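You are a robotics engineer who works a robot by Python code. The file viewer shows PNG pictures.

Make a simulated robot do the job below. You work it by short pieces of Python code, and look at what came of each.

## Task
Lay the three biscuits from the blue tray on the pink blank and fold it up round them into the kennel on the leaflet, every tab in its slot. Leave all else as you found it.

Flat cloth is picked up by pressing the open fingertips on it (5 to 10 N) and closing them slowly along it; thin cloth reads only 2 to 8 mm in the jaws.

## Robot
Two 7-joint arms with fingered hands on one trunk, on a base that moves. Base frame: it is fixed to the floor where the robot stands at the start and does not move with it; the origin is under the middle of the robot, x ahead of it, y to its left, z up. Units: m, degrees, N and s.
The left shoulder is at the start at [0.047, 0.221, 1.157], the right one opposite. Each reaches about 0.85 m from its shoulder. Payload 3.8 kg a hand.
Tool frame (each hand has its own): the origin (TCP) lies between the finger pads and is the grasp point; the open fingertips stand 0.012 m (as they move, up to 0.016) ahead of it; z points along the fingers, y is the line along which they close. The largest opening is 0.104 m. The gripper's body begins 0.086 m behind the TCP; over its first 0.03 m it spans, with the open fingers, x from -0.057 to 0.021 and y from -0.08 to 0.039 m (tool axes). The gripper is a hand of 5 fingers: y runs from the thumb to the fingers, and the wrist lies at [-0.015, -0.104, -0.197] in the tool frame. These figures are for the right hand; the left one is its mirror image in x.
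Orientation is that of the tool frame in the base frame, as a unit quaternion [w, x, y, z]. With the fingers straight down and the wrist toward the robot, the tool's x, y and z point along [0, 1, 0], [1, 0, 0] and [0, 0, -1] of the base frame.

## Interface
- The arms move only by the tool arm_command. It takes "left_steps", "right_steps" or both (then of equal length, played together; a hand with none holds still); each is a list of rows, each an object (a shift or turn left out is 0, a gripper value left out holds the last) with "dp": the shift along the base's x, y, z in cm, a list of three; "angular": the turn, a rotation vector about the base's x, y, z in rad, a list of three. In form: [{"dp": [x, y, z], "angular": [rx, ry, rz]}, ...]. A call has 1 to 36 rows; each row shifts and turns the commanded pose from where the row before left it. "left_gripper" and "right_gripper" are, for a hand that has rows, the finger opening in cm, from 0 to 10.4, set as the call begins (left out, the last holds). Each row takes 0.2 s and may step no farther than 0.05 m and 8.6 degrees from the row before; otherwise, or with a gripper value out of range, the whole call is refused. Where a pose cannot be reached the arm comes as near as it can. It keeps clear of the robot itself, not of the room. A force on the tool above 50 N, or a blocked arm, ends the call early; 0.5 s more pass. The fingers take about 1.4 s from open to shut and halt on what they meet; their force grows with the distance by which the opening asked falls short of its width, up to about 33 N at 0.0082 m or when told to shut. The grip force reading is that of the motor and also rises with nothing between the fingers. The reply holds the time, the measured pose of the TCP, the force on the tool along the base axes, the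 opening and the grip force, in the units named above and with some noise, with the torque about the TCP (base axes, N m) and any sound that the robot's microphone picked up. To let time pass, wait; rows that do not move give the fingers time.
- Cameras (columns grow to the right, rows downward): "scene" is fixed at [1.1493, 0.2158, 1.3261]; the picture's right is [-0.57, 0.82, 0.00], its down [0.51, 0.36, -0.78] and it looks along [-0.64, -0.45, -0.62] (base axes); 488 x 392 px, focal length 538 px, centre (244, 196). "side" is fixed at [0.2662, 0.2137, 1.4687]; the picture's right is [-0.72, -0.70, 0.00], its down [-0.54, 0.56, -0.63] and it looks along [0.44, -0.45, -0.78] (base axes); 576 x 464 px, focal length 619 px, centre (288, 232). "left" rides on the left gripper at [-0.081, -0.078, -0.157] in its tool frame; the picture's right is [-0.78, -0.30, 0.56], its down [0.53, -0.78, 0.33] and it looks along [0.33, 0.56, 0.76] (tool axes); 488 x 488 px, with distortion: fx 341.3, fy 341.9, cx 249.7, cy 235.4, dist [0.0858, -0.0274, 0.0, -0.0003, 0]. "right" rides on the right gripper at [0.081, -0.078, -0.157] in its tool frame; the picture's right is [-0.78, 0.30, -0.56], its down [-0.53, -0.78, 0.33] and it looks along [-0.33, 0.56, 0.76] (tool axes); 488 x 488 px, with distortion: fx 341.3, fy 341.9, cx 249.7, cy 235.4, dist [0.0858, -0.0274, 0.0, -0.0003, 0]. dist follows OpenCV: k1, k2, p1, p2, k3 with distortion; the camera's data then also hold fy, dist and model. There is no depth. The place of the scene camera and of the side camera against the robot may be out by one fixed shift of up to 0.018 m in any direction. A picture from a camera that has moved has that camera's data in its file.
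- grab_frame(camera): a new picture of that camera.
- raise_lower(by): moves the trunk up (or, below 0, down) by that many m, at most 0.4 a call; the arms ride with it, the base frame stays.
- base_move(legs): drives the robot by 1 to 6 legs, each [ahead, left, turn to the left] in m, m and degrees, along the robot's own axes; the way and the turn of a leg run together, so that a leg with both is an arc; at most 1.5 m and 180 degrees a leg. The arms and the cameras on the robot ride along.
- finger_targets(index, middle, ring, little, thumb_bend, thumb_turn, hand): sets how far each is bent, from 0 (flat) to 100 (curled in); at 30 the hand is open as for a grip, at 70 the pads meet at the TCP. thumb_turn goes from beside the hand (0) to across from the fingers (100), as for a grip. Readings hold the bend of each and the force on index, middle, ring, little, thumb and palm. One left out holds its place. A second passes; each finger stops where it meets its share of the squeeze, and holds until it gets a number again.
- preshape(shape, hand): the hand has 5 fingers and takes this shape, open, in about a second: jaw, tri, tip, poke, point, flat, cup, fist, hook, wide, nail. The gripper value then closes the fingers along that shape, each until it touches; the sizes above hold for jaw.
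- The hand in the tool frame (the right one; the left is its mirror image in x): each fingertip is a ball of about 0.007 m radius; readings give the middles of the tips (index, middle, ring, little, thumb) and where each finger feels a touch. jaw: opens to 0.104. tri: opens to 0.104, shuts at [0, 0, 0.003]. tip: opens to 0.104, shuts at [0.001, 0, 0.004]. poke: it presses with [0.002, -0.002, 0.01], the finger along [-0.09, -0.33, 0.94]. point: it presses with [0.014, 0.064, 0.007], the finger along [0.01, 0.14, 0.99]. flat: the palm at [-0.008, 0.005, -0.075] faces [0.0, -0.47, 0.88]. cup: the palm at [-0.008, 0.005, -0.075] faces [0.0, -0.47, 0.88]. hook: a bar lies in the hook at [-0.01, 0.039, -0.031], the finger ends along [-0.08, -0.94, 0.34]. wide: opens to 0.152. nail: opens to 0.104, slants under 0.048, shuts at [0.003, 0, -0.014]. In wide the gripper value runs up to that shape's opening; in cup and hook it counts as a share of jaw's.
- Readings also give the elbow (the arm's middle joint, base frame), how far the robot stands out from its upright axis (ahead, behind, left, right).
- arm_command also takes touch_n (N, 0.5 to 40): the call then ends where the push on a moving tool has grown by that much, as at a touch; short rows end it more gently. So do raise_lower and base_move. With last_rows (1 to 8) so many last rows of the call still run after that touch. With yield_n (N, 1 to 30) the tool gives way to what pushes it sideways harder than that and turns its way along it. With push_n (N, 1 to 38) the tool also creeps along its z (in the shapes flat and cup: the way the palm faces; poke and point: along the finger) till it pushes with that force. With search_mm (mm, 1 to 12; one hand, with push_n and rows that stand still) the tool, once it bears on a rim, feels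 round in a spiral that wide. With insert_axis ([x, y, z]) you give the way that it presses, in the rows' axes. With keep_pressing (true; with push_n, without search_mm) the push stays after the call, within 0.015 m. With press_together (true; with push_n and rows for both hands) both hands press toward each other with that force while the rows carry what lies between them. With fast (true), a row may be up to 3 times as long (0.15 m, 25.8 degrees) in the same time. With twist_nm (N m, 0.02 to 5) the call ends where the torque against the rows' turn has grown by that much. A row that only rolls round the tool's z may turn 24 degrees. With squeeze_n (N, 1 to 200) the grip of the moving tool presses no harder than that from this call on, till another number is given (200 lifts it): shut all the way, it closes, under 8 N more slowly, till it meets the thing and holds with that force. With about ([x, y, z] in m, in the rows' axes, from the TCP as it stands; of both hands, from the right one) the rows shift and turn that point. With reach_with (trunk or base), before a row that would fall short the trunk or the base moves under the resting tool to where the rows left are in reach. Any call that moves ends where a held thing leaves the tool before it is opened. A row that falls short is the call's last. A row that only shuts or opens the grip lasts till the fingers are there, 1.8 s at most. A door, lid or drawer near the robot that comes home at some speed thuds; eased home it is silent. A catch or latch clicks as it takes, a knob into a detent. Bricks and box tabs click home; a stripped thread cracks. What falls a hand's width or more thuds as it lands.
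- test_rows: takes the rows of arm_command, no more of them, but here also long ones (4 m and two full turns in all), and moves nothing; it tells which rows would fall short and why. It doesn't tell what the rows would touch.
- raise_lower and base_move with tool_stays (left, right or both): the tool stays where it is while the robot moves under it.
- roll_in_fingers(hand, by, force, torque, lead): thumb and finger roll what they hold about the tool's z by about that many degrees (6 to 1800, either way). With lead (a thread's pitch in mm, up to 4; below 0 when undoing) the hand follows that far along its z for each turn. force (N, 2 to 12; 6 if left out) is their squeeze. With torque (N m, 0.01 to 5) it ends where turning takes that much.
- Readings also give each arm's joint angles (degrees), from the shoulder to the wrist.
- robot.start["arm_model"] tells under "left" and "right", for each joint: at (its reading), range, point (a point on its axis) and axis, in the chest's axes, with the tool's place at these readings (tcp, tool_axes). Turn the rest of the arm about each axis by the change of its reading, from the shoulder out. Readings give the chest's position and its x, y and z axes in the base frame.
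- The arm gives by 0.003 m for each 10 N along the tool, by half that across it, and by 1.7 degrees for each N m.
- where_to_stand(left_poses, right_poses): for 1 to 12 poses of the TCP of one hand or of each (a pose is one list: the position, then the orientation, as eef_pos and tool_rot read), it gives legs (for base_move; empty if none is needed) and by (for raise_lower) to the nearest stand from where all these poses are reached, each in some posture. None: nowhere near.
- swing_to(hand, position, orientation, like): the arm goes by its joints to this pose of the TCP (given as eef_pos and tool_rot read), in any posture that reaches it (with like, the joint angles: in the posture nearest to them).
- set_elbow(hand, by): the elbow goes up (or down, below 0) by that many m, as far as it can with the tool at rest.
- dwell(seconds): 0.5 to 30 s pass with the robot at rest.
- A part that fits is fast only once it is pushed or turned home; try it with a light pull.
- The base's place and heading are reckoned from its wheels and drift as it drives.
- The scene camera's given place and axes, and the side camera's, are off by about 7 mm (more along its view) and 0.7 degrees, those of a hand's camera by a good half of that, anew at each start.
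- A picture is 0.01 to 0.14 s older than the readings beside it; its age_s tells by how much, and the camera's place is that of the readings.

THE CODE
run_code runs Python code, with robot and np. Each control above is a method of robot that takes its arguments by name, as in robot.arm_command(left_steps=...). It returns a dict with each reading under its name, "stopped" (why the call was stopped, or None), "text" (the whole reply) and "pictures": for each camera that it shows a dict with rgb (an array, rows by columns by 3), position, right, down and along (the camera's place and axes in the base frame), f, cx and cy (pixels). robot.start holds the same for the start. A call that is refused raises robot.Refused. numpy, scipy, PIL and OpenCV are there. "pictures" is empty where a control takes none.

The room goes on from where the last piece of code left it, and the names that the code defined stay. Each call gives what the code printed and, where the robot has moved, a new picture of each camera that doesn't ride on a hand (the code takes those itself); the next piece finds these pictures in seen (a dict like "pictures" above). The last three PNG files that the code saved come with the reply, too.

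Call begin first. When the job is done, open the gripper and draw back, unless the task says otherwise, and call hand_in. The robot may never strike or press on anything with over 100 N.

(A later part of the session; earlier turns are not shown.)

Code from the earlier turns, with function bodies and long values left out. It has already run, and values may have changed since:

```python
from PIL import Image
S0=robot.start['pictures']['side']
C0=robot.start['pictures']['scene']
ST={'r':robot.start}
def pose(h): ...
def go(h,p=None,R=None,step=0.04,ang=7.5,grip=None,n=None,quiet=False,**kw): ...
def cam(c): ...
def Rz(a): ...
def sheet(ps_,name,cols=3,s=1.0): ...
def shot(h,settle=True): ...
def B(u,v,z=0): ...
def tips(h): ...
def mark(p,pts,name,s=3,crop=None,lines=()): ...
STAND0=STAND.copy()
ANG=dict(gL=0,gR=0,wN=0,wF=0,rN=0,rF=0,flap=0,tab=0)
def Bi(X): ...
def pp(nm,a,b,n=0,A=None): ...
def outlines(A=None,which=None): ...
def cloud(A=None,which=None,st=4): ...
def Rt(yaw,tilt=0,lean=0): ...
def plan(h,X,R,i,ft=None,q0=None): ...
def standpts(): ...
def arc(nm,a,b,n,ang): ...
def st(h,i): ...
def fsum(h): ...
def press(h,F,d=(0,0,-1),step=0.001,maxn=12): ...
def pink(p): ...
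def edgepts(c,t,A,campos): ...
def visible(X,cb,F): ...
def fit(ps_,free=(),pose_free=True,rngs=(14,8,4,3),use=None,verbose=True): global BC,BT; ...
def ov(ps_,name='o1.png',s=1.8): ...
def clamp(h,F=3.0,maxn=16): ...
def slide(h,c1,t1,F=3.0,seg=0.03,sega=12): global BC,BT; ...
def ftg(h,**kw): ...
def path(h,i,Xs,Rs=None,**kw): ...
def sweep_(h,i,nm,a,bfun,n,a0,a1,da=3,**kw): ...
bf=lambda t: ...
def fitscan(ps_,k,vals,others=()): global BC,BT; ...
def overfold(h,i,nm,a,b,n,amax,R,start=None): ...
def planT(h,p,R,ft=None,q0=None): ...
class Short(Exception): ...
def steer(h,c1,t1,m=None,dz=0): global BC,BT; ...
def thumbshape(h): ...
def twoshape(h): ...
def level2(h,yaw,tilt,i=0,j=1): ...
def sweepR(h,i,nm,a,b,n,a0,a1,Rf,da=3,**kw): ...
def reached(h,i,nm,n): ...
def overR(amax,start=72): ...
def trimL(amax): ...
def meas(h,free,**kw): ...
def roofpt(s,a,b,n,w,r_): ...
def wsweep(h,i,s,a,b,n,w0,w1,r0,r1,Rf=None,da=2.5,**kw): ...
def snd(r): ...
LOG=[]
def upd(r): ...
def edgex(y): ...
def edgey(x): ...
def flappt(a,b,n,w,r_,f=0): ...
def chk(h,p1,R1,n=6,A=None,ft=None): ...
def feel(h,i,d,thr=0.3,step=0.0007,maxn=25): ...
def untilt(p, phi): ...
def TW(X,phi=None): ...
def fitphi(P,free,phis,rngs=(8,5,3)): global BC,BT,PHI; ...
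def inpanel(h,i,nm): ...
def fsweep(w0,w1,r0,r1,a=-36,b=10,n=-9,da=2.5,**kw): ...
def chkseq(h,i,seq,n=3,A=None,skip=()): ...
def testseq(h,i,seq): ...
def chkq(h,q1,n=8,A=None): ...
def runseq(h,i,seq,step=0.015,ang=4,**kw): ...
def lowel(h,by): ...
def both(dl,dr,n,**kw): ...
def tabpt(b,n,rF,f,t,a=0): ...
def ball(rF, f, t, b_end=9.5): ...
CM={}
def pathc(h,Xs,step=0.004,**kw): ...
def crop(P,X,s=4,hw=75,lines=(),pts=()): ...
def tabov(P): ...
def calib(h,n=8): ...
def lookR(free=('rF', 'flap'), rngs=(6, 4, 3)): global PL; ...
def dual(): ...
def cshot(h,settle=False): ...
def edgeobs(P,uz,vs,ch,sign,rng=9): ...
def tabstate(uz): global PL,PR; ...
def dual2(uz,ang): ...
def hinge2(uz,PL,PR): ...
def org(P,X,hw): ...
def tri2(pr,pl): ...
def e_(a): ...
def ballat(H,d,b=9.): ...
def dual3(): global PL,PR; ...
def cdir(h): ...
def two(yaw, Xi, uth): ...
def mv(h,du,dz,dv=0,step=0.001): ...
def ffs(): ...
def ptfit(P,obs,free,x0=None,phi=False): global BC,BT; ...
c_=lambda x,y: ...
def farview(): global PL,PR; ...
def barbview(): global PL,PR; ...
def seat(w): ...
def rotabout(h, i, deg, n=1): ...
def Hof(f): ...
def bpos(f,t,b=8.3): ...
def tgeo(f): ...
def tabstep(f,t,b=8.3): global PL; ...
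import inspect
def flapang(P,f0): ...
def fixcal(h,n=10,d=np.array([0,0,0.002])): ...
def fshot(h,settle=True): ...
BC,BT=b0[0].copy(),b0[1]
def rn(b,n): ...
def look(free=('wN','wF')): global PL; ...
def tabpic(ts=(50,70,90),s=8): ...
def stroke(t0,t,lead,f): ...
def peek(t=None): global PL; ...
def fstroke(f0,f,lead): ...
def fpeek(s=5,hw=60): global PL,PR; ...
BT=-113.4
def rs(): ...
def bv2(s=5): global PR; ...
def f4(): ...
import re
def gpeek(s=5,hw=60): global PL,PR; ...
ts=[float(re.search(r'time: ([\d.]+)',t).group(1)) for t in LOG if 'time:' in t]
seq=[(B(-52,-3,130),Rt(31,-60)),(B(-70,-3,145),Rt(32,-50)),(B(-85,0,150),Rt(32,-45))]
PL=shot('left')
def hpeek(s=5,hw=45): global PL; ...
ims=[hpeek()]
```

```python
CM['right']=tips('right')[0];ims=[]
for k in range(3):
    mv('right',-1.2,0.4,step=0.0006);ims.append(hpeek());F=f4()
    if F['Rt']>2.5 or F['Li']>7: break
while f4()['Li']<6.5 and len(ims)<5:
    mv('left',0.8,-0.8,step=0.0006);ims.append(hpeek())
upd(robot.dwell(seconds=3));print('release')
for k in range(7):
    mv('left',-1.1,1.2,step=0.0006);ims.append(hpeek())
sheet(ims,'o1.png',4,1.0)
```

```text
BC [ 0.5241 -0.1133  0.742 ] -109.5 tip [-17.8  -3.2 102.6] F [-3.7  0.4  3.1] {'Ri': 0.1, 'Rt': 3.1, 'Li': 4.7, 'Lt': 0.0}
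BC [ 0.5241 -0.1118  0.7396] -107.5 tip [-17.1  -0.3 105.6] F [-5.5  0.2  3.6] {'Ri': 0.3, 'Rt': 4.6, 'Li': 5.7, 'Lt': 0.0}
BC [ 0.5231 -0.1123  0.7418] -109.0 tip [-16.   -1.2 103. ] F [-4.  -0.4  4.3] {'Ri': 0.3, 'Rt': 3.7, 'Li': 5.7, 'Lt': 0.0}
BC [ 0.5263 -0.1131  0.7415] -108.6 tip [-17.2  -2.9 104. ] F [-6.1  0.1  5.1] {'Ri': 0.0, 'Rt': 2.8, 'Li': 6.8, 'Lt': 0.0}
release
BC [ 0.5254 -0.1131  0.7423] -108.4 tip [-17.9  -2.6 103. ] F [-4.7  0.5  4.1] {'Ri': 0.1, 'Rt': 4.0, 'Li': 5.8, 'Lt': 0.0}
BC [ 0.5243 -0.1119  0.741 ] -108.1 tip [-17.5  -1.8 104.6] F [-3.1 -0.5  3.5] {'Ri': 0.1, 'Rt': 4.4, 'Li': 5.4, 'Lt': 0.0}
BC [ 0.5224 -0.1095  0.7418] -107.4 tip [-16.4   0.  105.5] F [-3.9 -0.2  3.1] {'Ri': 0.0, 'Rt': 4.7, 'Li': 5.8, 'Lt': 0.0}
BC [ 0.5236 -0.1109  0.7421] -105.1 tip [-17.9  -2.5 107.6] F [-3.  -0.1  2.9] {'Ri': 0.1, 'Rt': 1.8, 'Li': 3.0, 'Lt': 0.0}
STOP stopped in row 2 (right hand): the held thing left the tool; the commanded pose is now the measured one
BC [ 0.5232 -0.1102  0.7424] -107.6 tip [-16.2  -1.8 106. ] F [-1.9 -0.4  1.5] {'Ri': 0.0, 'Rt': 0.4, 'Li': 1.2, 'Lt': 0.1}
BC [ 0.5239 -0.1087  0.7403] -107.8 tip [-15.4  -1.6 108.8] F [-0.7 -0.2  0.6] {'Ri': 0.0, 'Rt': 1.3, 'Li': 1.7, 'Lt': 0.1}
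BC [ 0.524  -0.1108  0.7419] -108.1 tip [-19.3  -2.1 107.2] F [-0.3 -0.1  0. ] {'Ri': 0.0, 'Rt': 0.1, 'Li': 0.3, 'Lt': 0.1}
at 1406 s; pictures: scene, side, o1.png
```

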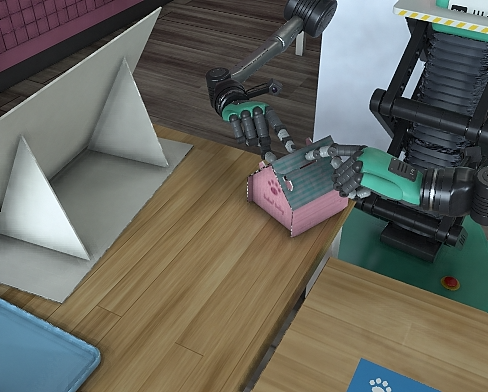

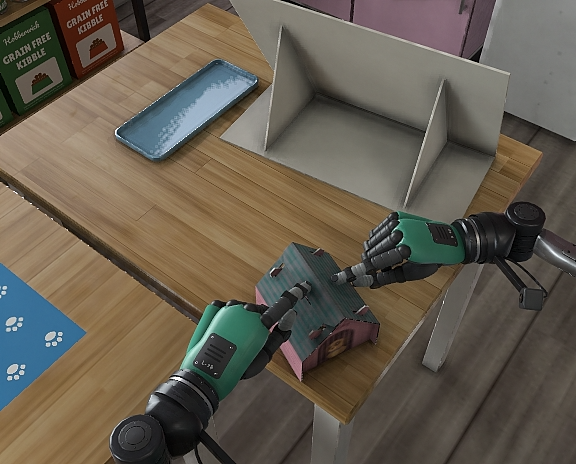

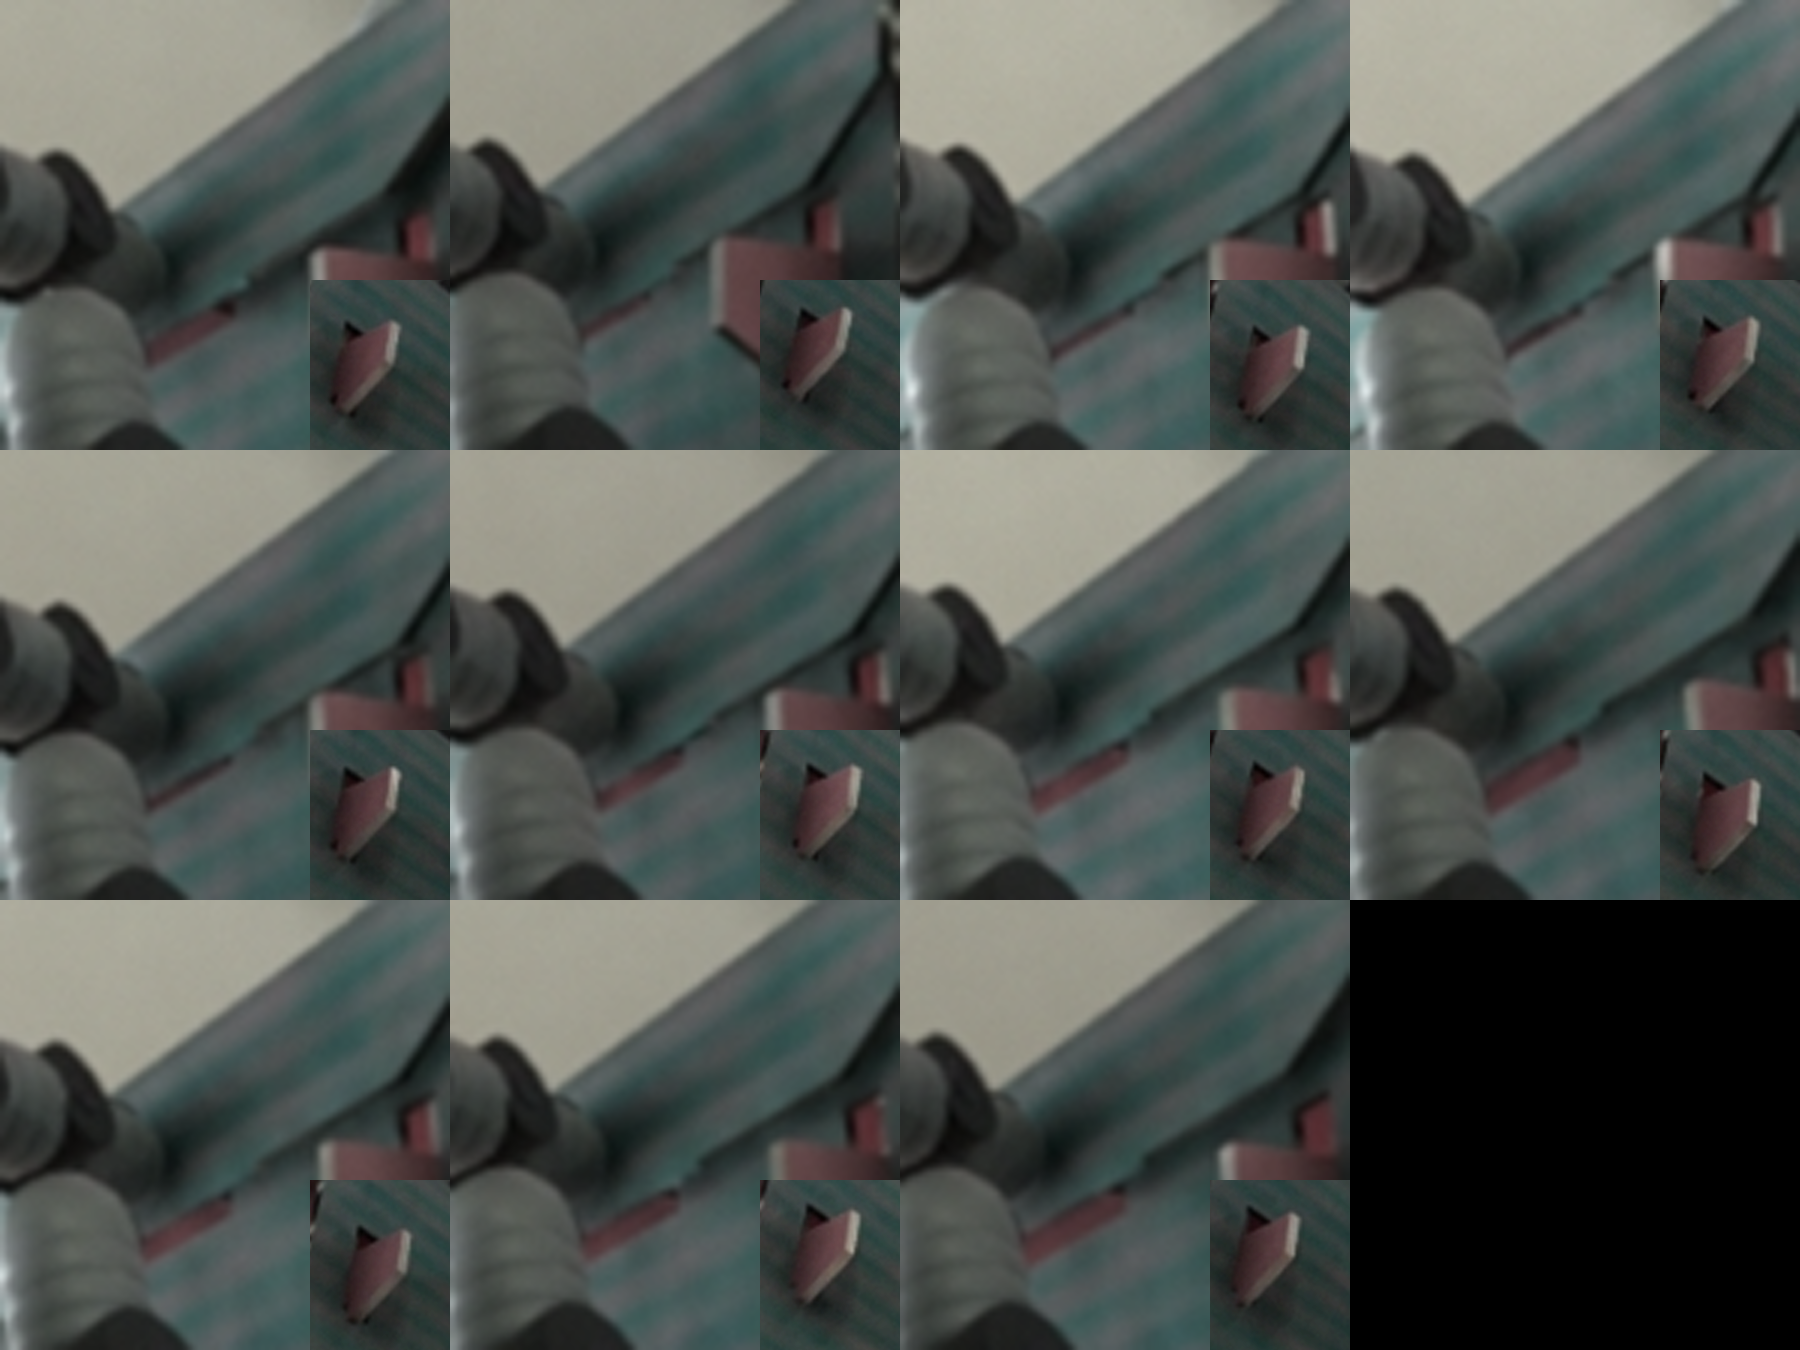

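```python
ims=[]
for k in range(3):
    mv('left',-1.6,1.6,step=0.0007);ims.append(hpeek())
mv('left',-20,12,step=0.003);ims.append(hpeek())
upd(robot.dwell(seconds=10));ims.append(hpeek())
sheet(ims,'o1.png',4,1.0)
ANG.update(flap=90,tab=95)
Image.fromarray(np.hstack([mark(PL,[],None,4,(220,110,464,354)),mark(PL,[],None,4,(220,110,464,354),outlines())])).save('o2.png')
```

```text
BC [ 0.524  -0.11    0.7404] -108.2 tip [-18.7  -2.2 109.2] F [-0.1 -0.1 -0.2] {'Ri': 0.0, 'Rt': 0.0, 'Li': 0.0, 'Lt': 0.0}
BC [ 0.5238 -0.1097  0.7421] -108.1 tip [-21.5  -2.3 110.1] F [-0.1  0.1 -0.2] {'Ri': 0.0, 'Rt': 0.0, 'Li': 0.0, 'Lt': 0.0}
BC [ 0.524  -0.1103  0.7417] -108.2 tip [-22.5  -3.3 112.3] F [0.2 0.1 0.1] {'Ri': 0.1, 'Rt': 0.0, 'Li': 0.1, 'Lt': 0.0}
BC [ 0.5229 -0.1108  0.741 ] -108.3 tip [-44.1  -2.5 124.9] F [ 0.1 -0.3 -0.1] {'Ri': 0.0, 'Rt': 0.0, 'Li': 0.1, 'Lt': 0.1}
BC [ 0.5229 -0.1108  0.741 ] -108.3 tip [-44.   -2.6 124.9] F [-0.3 -0.2  0.1] {'Ri': 0.0, 'Rt': 0.0, 'Li': 0.0, 'Lt': 0.1}
at 1424 s; pictures: scene, side, o1.png, o2.png
```

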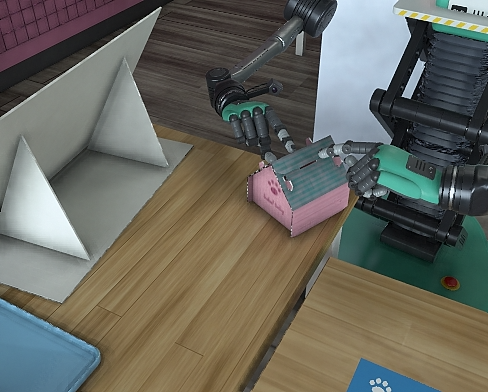

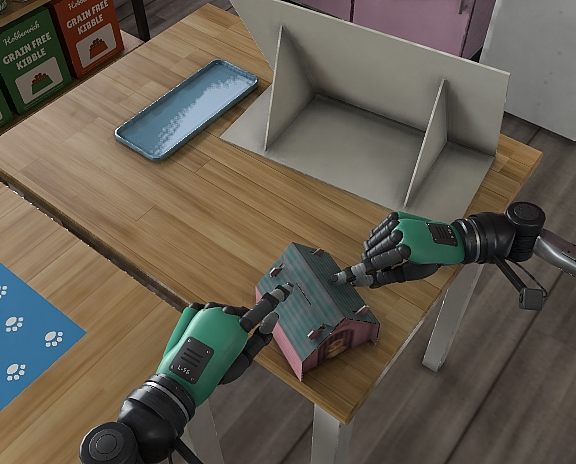

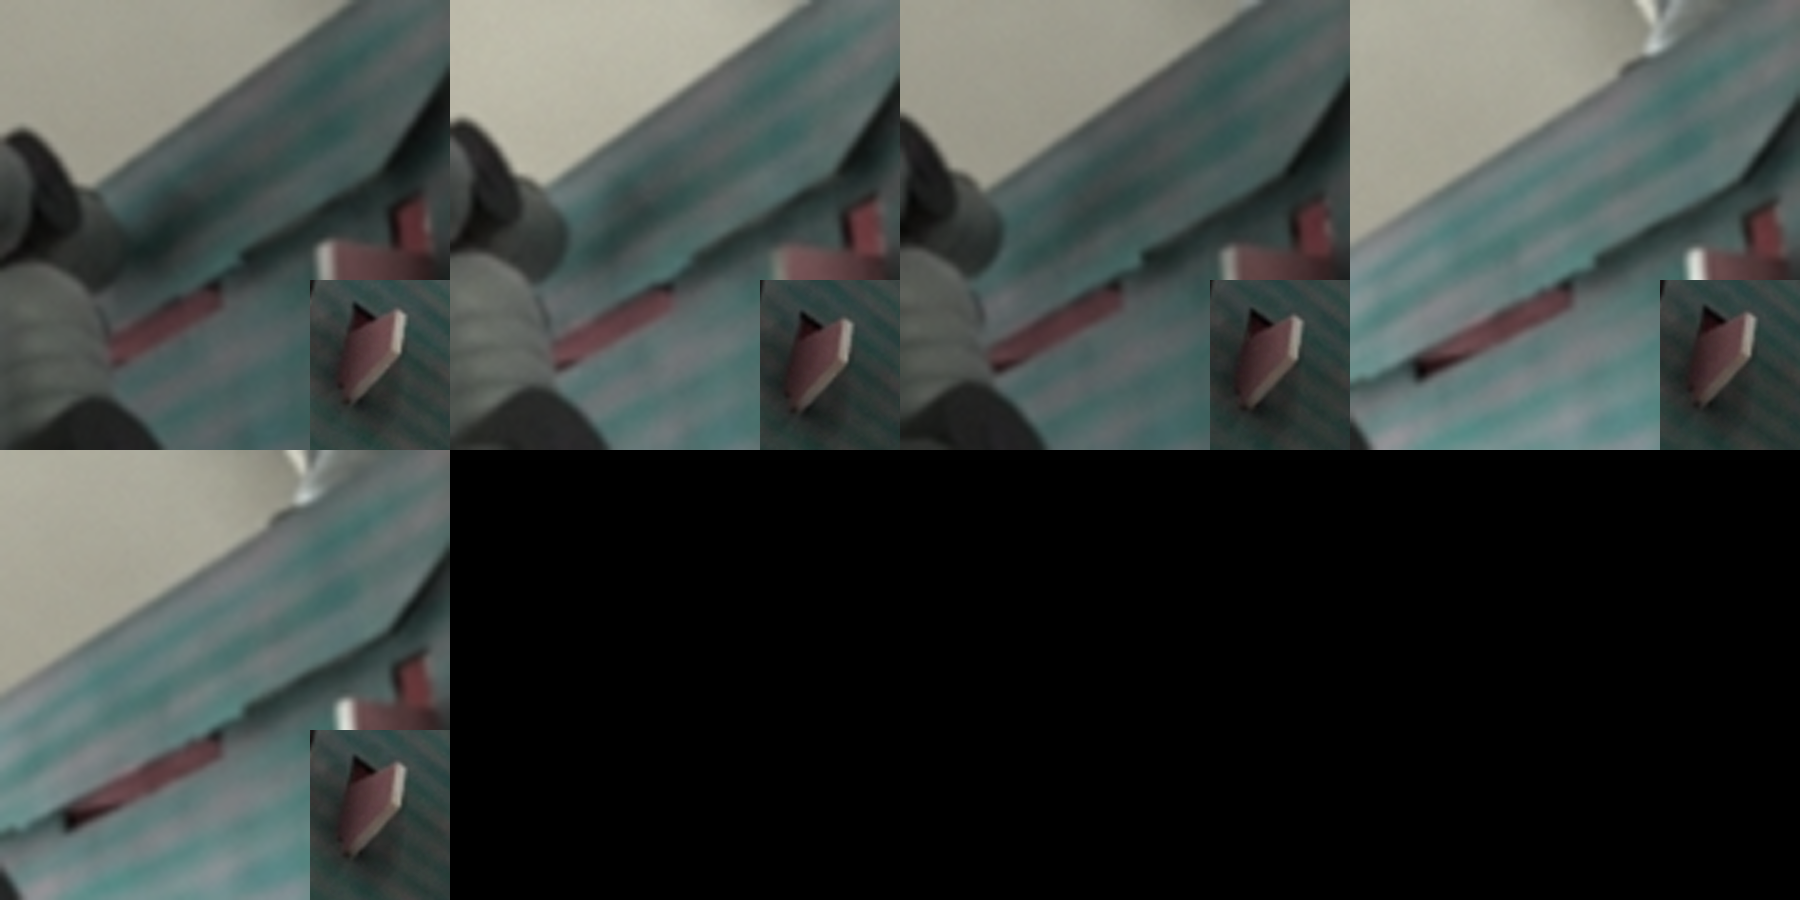

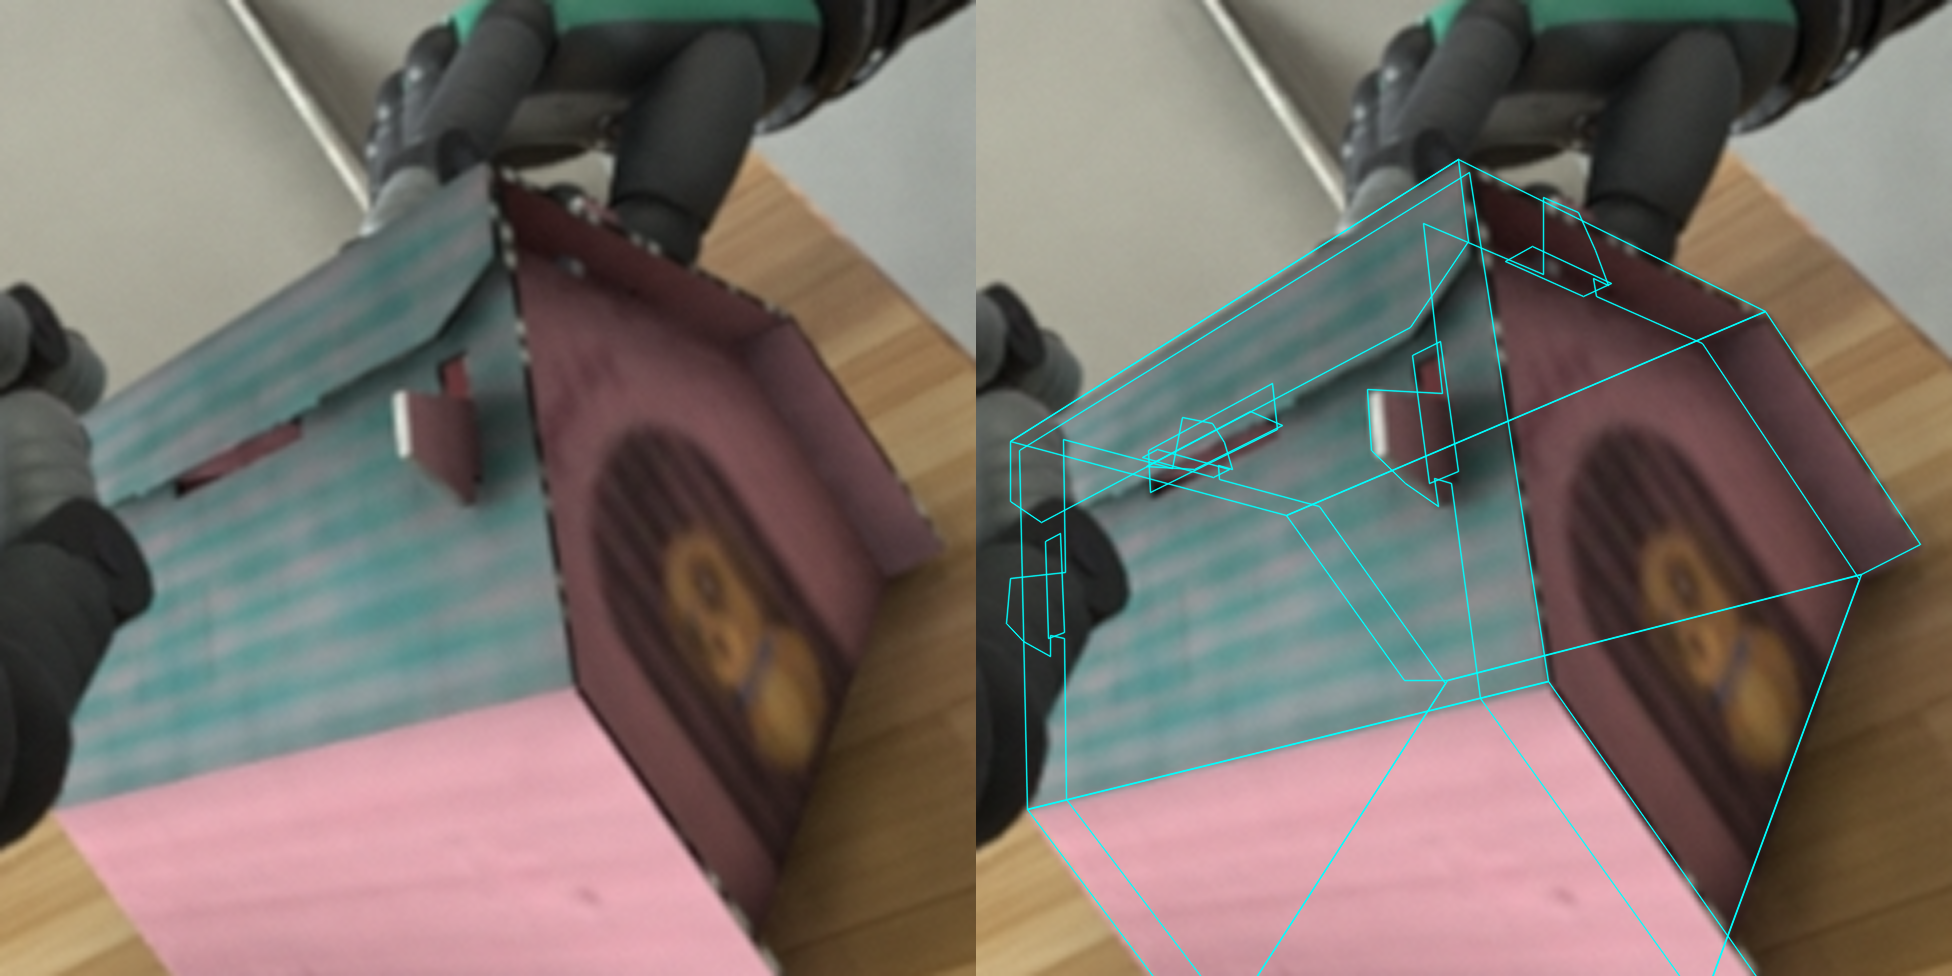

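```python
CM['right']=tips('right')[0]
mv('right',8,5,step=0.001);mv('right',20,40,step=0.006)
CM['left']=tips('left')[0];mv('left',-45,50,step=0.008)
print(f4(),ST['r']['right_joint angles'],Bi(tips('right')[0]))
SD=cam('side');SC=cam('scene')
print(type(S0),type(C0))
g=lambda p:np.asarray(p['rgb']).astype(np.uint8)
Image.fromarray(np.hstack([mark(S0,[],None,2.6,(180,0,560,280)),mark(SD,[],None,2.6,(180,0,560,280))])).save('o1.png')
Image.fromarray(np.hstack([mark(C0,[],None,2.5,(0,0,390,392)),mark(SC,[],None,2.5,(0,0,390,392))])).save('o2.png')
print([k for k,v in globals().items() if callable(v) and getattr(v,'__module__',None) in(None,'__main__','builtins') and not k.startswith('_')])
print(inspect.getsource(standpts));print(STAND0)
```

```text
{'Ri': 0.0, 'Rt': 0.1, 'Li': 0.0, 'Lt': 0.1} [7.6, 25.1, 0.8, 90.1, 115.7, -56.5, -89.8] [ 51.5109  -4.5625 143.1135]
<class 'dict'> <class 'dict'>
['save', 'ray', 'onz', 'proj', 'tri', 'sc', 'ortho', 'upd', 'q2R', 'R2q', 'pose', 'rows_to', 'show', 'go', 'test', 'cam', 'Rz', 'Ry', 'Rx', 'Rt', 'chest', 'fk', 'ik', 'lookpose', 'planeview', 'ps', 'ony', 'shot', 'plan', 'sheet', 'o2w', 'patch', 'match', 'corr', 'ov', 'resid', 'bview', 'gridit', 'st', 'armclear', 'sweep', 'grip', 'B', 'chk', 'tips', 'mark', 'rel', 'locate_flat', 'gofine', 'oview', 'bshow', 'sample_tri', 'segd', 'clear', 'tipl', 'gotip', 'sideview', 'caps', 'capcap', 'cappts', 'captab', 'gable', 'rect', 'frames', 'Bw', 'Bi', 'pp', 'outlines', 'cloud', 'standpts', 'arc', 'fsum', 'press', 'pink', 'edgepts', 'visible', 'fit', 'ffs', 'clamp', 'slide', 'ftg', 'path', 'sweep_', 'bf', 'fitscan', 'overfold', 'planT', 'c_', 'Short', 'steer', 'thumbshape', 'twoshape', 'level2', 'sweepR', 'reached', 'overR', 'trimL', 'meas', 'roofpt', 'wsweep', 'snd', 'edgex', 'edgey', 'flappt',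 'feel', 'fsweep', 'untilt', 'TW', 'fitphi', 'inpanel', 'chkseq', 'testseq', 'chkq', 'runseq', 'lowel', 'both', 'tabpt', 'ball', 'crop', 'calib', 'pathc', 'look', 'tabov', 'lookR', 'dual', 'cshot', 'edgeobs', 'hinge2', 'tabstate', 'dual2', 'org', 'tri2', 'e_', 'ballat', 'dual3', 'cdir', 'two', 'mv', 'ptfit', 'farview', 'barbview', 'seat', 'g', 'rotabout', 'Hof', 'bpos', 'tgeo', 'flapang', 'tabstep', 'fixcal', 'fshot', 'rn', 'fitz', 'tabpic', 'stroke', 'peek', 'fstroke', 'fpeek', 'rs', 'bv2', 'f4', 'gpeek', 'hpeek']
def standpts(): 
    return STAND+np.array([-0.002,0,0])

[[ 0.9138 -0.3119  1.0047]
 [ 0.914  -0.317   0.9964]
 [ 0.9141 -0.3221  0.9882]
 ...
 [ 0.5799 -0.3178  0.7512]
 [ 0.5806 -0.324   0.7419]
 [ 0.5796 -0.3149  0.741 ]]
at 1431 s; pictures: scene, side, o1.png, o2.png
```

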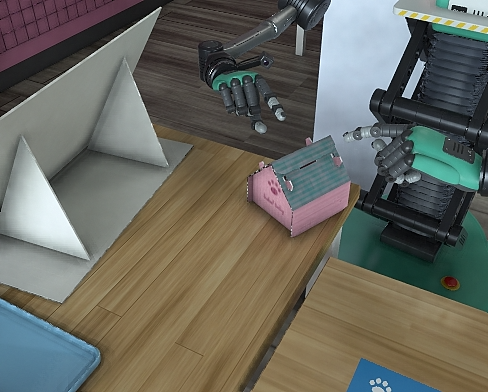

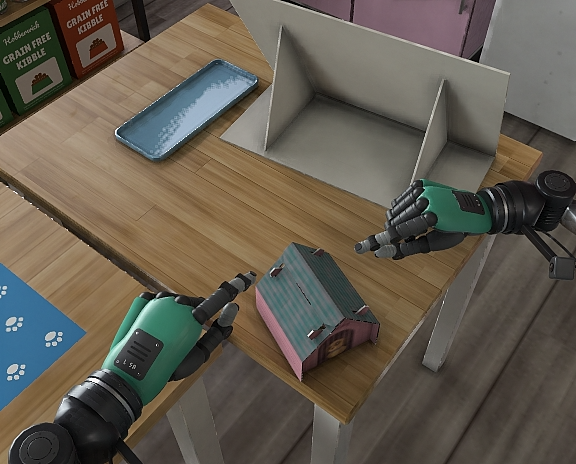

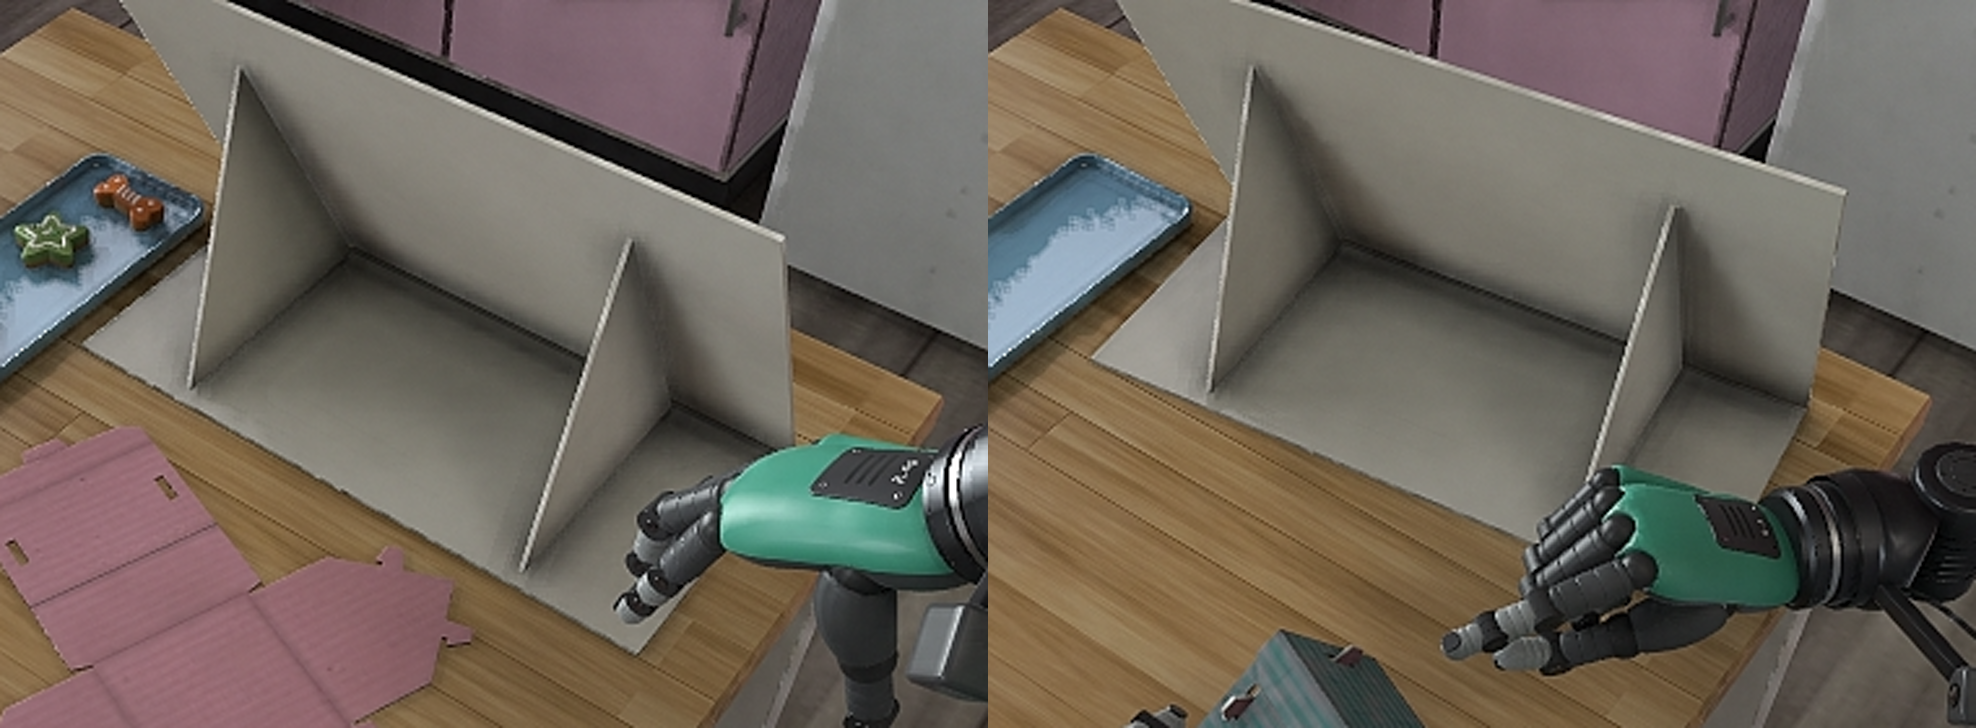

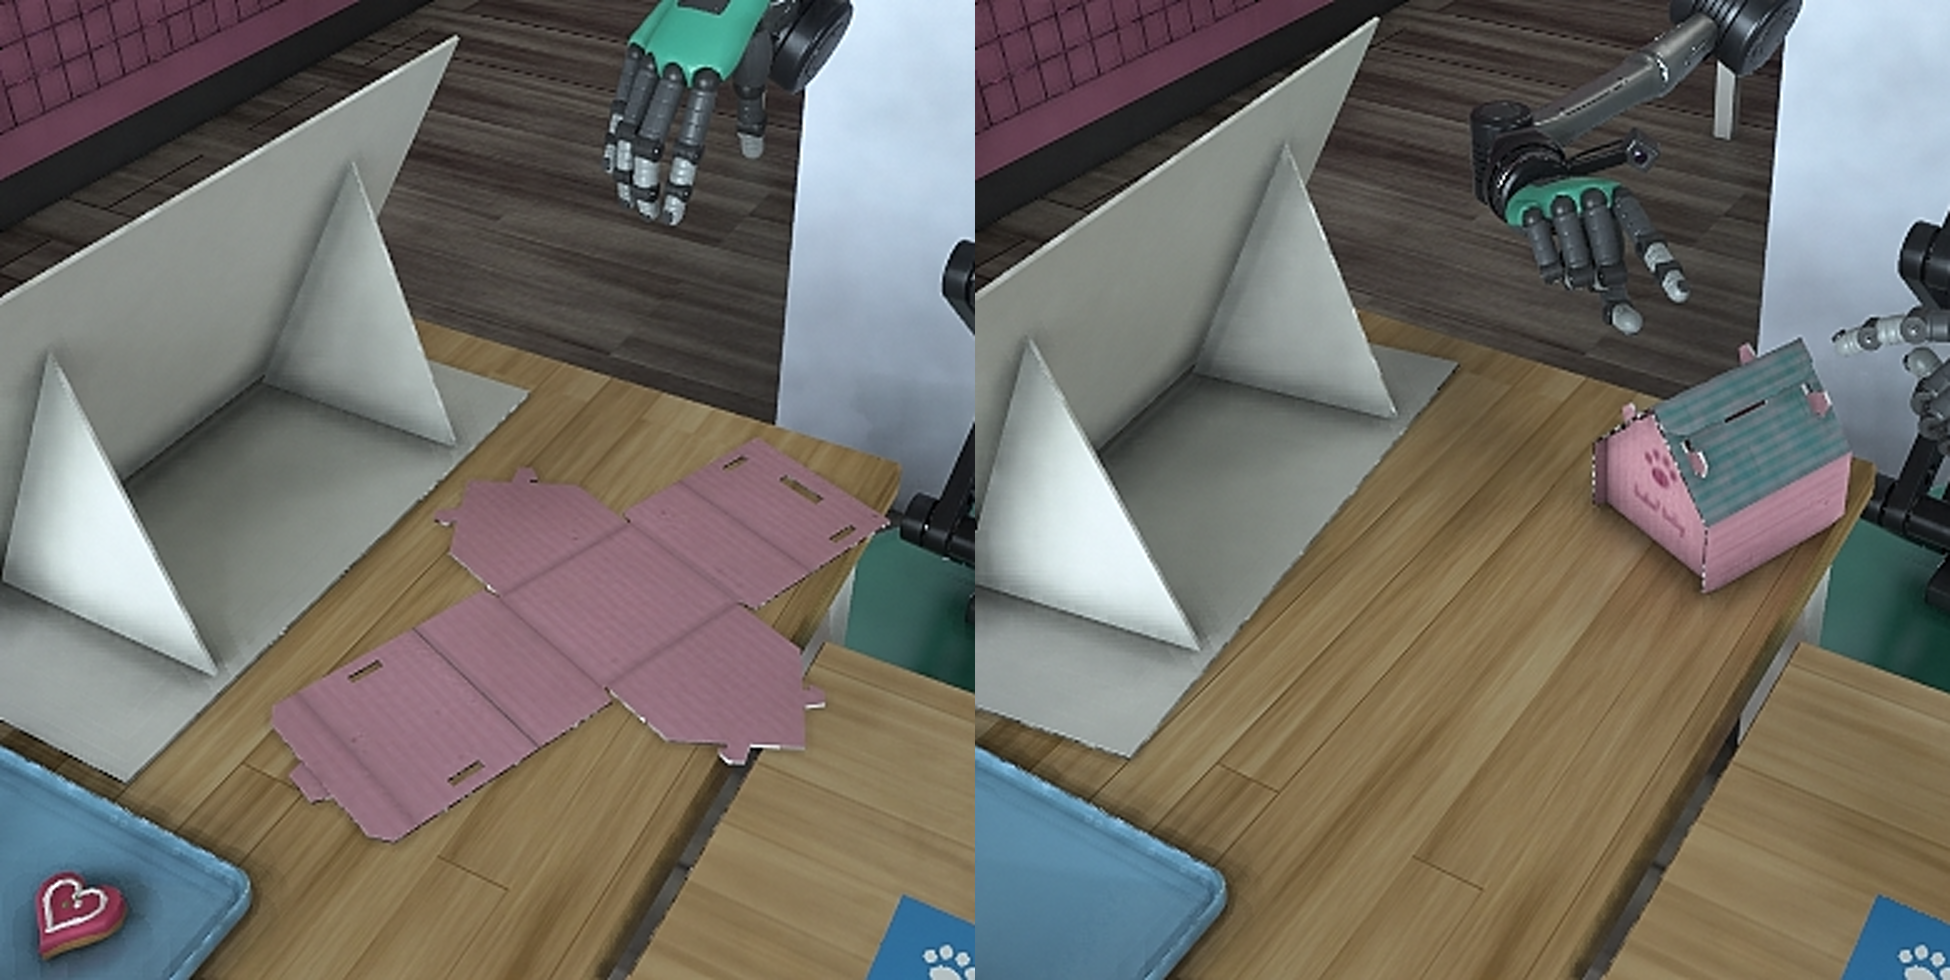

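```python
ANG.update(wN=90.3,wF=89.8,rN=44,rF=45,flap=92,tab=95)
p,R=pose('left');print(p)
go('left',p+np.array([-0.10,0.14,0.06]),R,step=0.02,quiet=True)
upd(robot.preshape(shape='point',hand='right'));upd(robot.dwell(seconds=1.0))
print(ST['r']['right_bend'],Bi(tips('right')[0]),pose('left')[0],ST['r']['left_joint angles'])
Rp=Rt(100,-22)
seq=[(B(45,-40,175),Rt(125,-40)),(B(5,-100,160),Rp),(B(0,-75,60),Rp),(B(0,-66,24),Rp)]
chkseq('right',0,seq,n=2);testseq('right',0,seq+[(B(0,55,24),Rp)])
```

```text
[0.5533 0.0205 0.8725]
[29.0, 100.0, 100.0, 100.0, 99.0, 87.0] [ 52.0187  -1.8114 144.9788] [0.4526 0.1596 0.9325] [23.9, 58.2, -22.0, 95.2, 140.9, -62.3, -85.3]
0.5 e 0.0 box (0.06, 'index') stand (0.161, 'wrist') other (0.261, 'index', 'index') tab (0.077, 'elbow') [ -9.  18.   4. 118.  82. -36. -61.]
1.0 e 0.0 box (0.07, 'index') stand (0.197, 'knuck') other (0.248, 'indexp', 'index') tab (0.094, 'elbow') [-20. -14.   3. 136.  34. -43. -45.]
0.5 e 0.0 box (0.053, 'index') stand (0.247, 'knuck') other (0.215, 'indexp', 'index') tab (0.126, 'elbow') [-29. -22. -16. 142. -10. -41. -18.]
1.0 e 0.0 box (0.053, 'index') stand (0.296, 'knuck') other (0.188, 'indexp', 'index') tab (0.133, 'elbow') [-30. -22. -35. 139. -52. -53.  14.]
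0.5 e 0.0 box (0.018, 'index') stand (0.299, 'knuck') other (0.18, 'cam', 'index') tab (0.104, 'index') [-28. -21. -29. 132. -49. -46.  19.]
1.0 e 0.0 box (0.016, 'indexp') stand (0.277, 'littlep') other (0.183, 'cam', 'index') tab (0.054, 'index') [-26. -20. -23. 123. -49. -40.  24.]
0.5 e 0.0 box (0.013, 'index') stand (0.269, 'littlep') other (0.188, 'cam', 'index') tab (0.036, 'index') [-25. -20. -21. 120. -49. -37.  25.]
1.0 e 0.0 box (0.009, 'index') stand (0.262, 'littlep') other (0.194, 'cam', 'index') tab (0.018, 'index') [-24. -20. -19. 117. -49. -35.  27.]
19 every row is in reach
right fingertips at the last pose, as now bent (base frame): [[0.575, -0.131, 0.765], [0.489, -0.141, 0.796], [0.483, -0.156, 0.8], [0.48, -0.167, 0.805], [0.539, -0.12, 0.783]]
at 1435 s; pictures: scene, side
```

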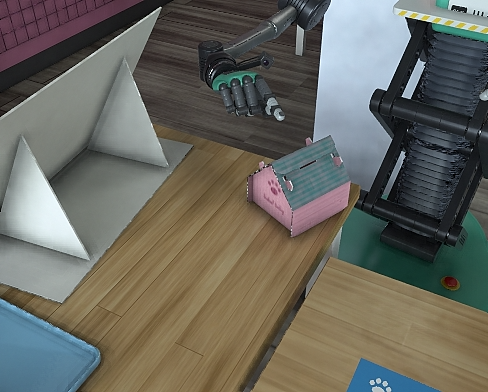

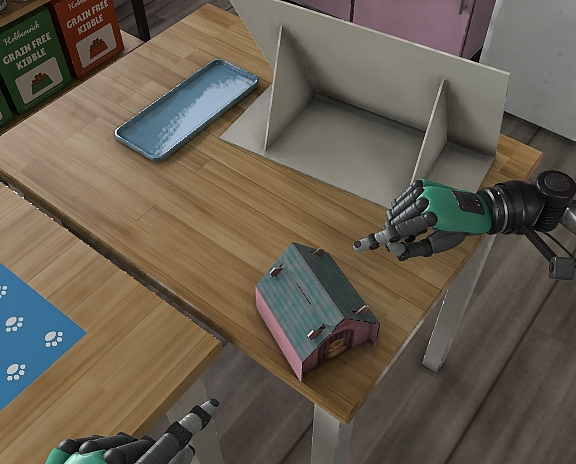

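```python
runseq('right',0,seq[:2],step=0.012,ang=3.5)
PR0=shot('right')
runseq('right',0,[(B(0,-80,60),Rp),(B(0,-70,24),Rp)],step=0.008,ang=3)
PR=shot('right');print(f4(),ST['r']['right_mean force']);ov([PR0,PR],'o1.png',2)
```

```text
right [  4.6 -98.9 157.8] [-1.8, 12.8, -43.9, 138.3, -41.9, -82.4, 43.8] [-0.0019, -0.2886, 0.8698]
right [ -0.3 -70.1  23.9] [-3.6, 16.9, -41.5, 116.9, -44.5, -63.4, 61.6] [-0.007, -0.3094, 0.8769]
{'Ri': 0.0, 'Rt': 0.0, 'Li': 0.1, 'Lt': 0.0} [-0.22, -0.02, 0.23]
at 1447 s; pictures: scene, side, o1.png
```

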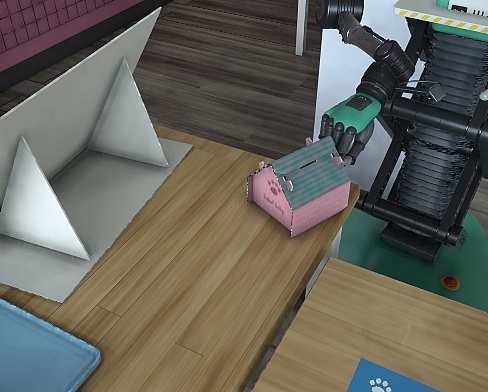

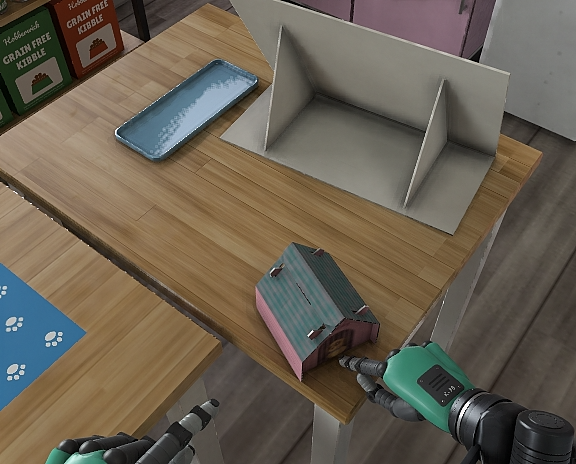

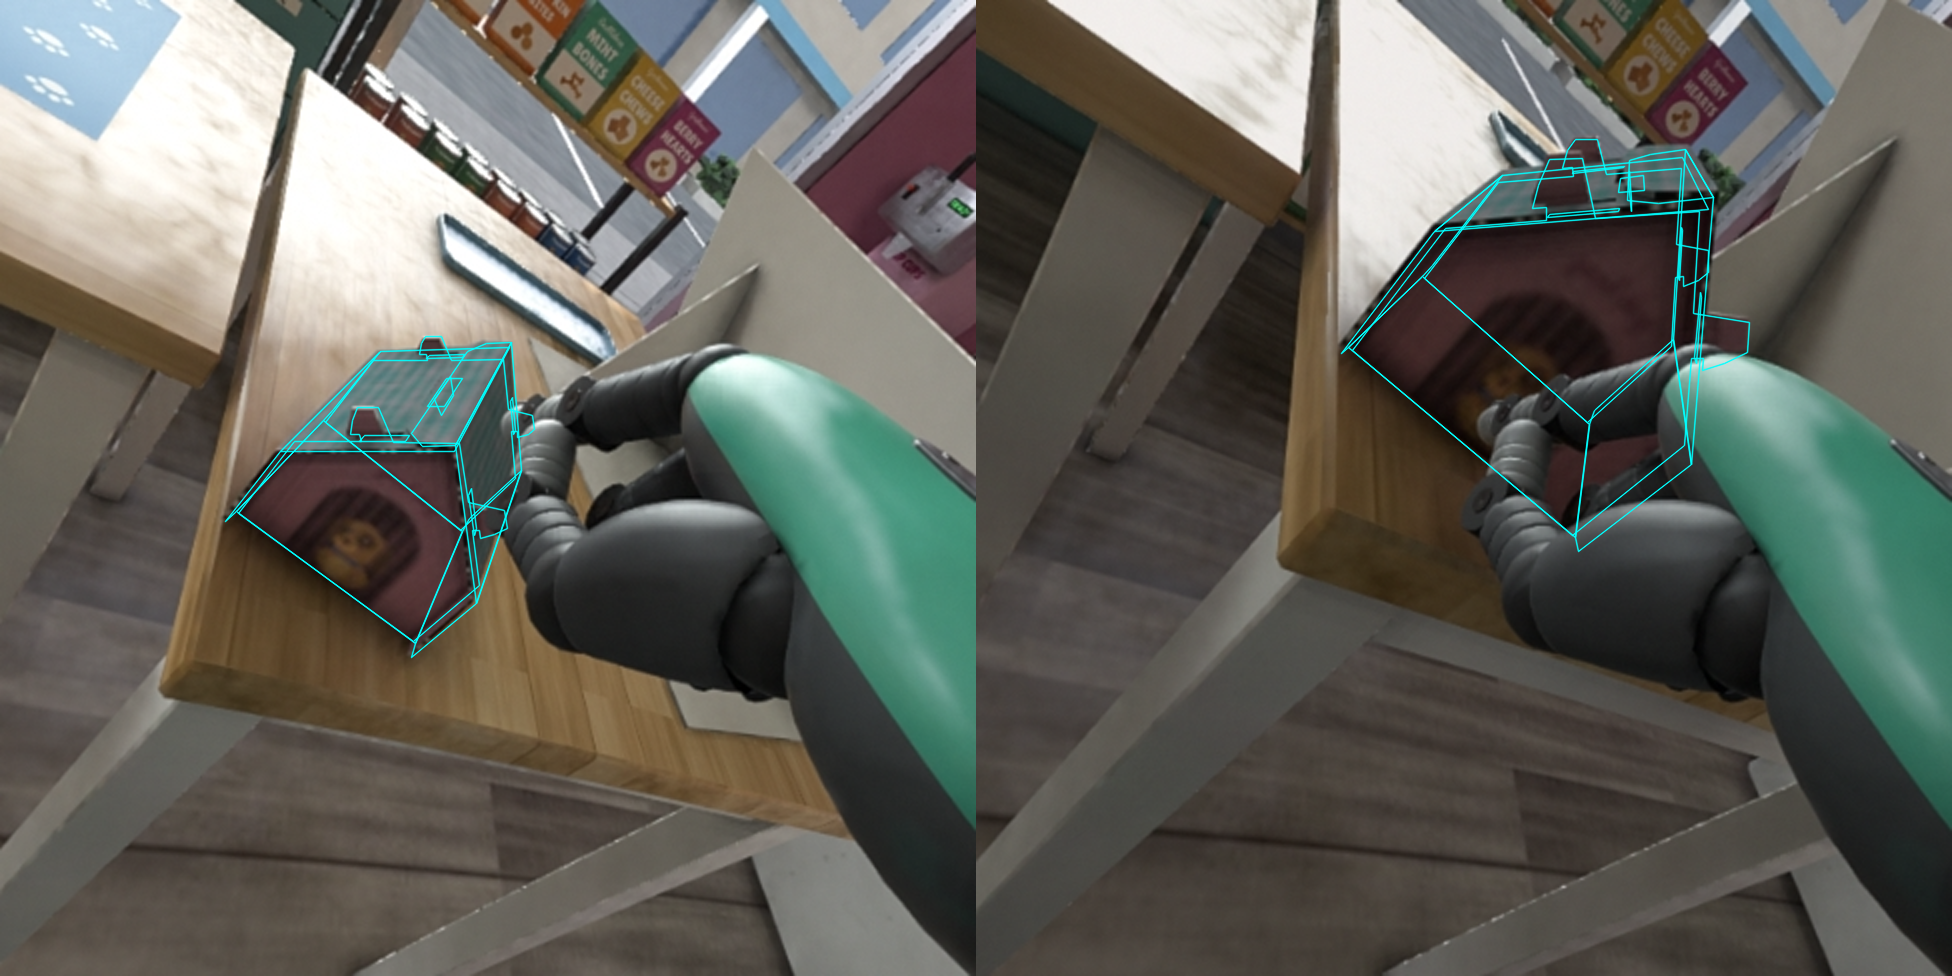

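```python
CM['right']=tips('right')[0];bS=(BC.copy(),BT)
mv('right',0,0,14,step=0.002);print(f4(),ST['r']['right_mean force'])
mv('right',0,0,45,step=0.003);print(f4(),ST['r']['right_mean force'],ST['r']['right_force'])
BC[:2]+=(Rz(BT)@[0,0.046,0])[:2]
PR=shot('right');ov([PR],'o1.png',2)
```

```text
Traceback (most recent call last):
  File "code210", line 2, in <module>
    mv('right',0,0,14,step=0.002);print(f4(),ST['r']['right_mean force'])
                                             ~~~~~~~^^^^^^^^^^^^^^^^^^^^
KeyError: 'right_mean force'
at 1449 s; pictures: scene, side
```

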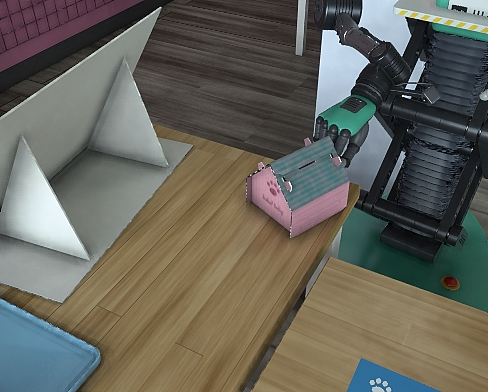

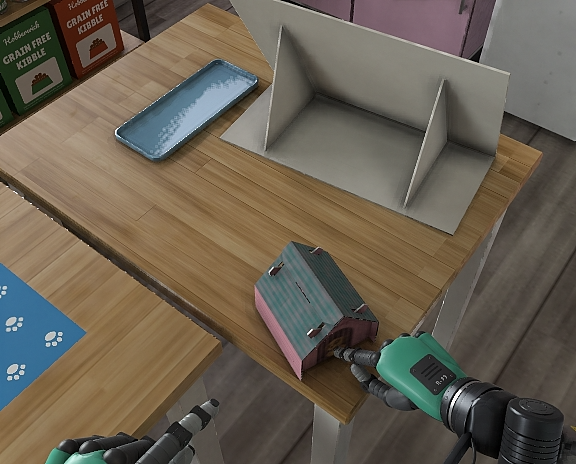

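```python
print(f4())
mv('right',0,0,45,step=0.003);print(f4(),ST['r']['right_force'])
BC[:2]+=(Rz(BT)@[0,0.047,0])[:2]
PR=shot('right');ov([PR],'o1.png',2)
```

```text
{'Ri': 0.2, 'Rt': 0.0, 'Li': 0.1, 'Lt': 0.0}
{'Ri': 0.1, 'Rt': 0.0, 'Li': 0.1, 'Lt': 0.0} [0.1, 0.0, -0.1]
at 1453 s; pictures: scene, side, o1.png
```

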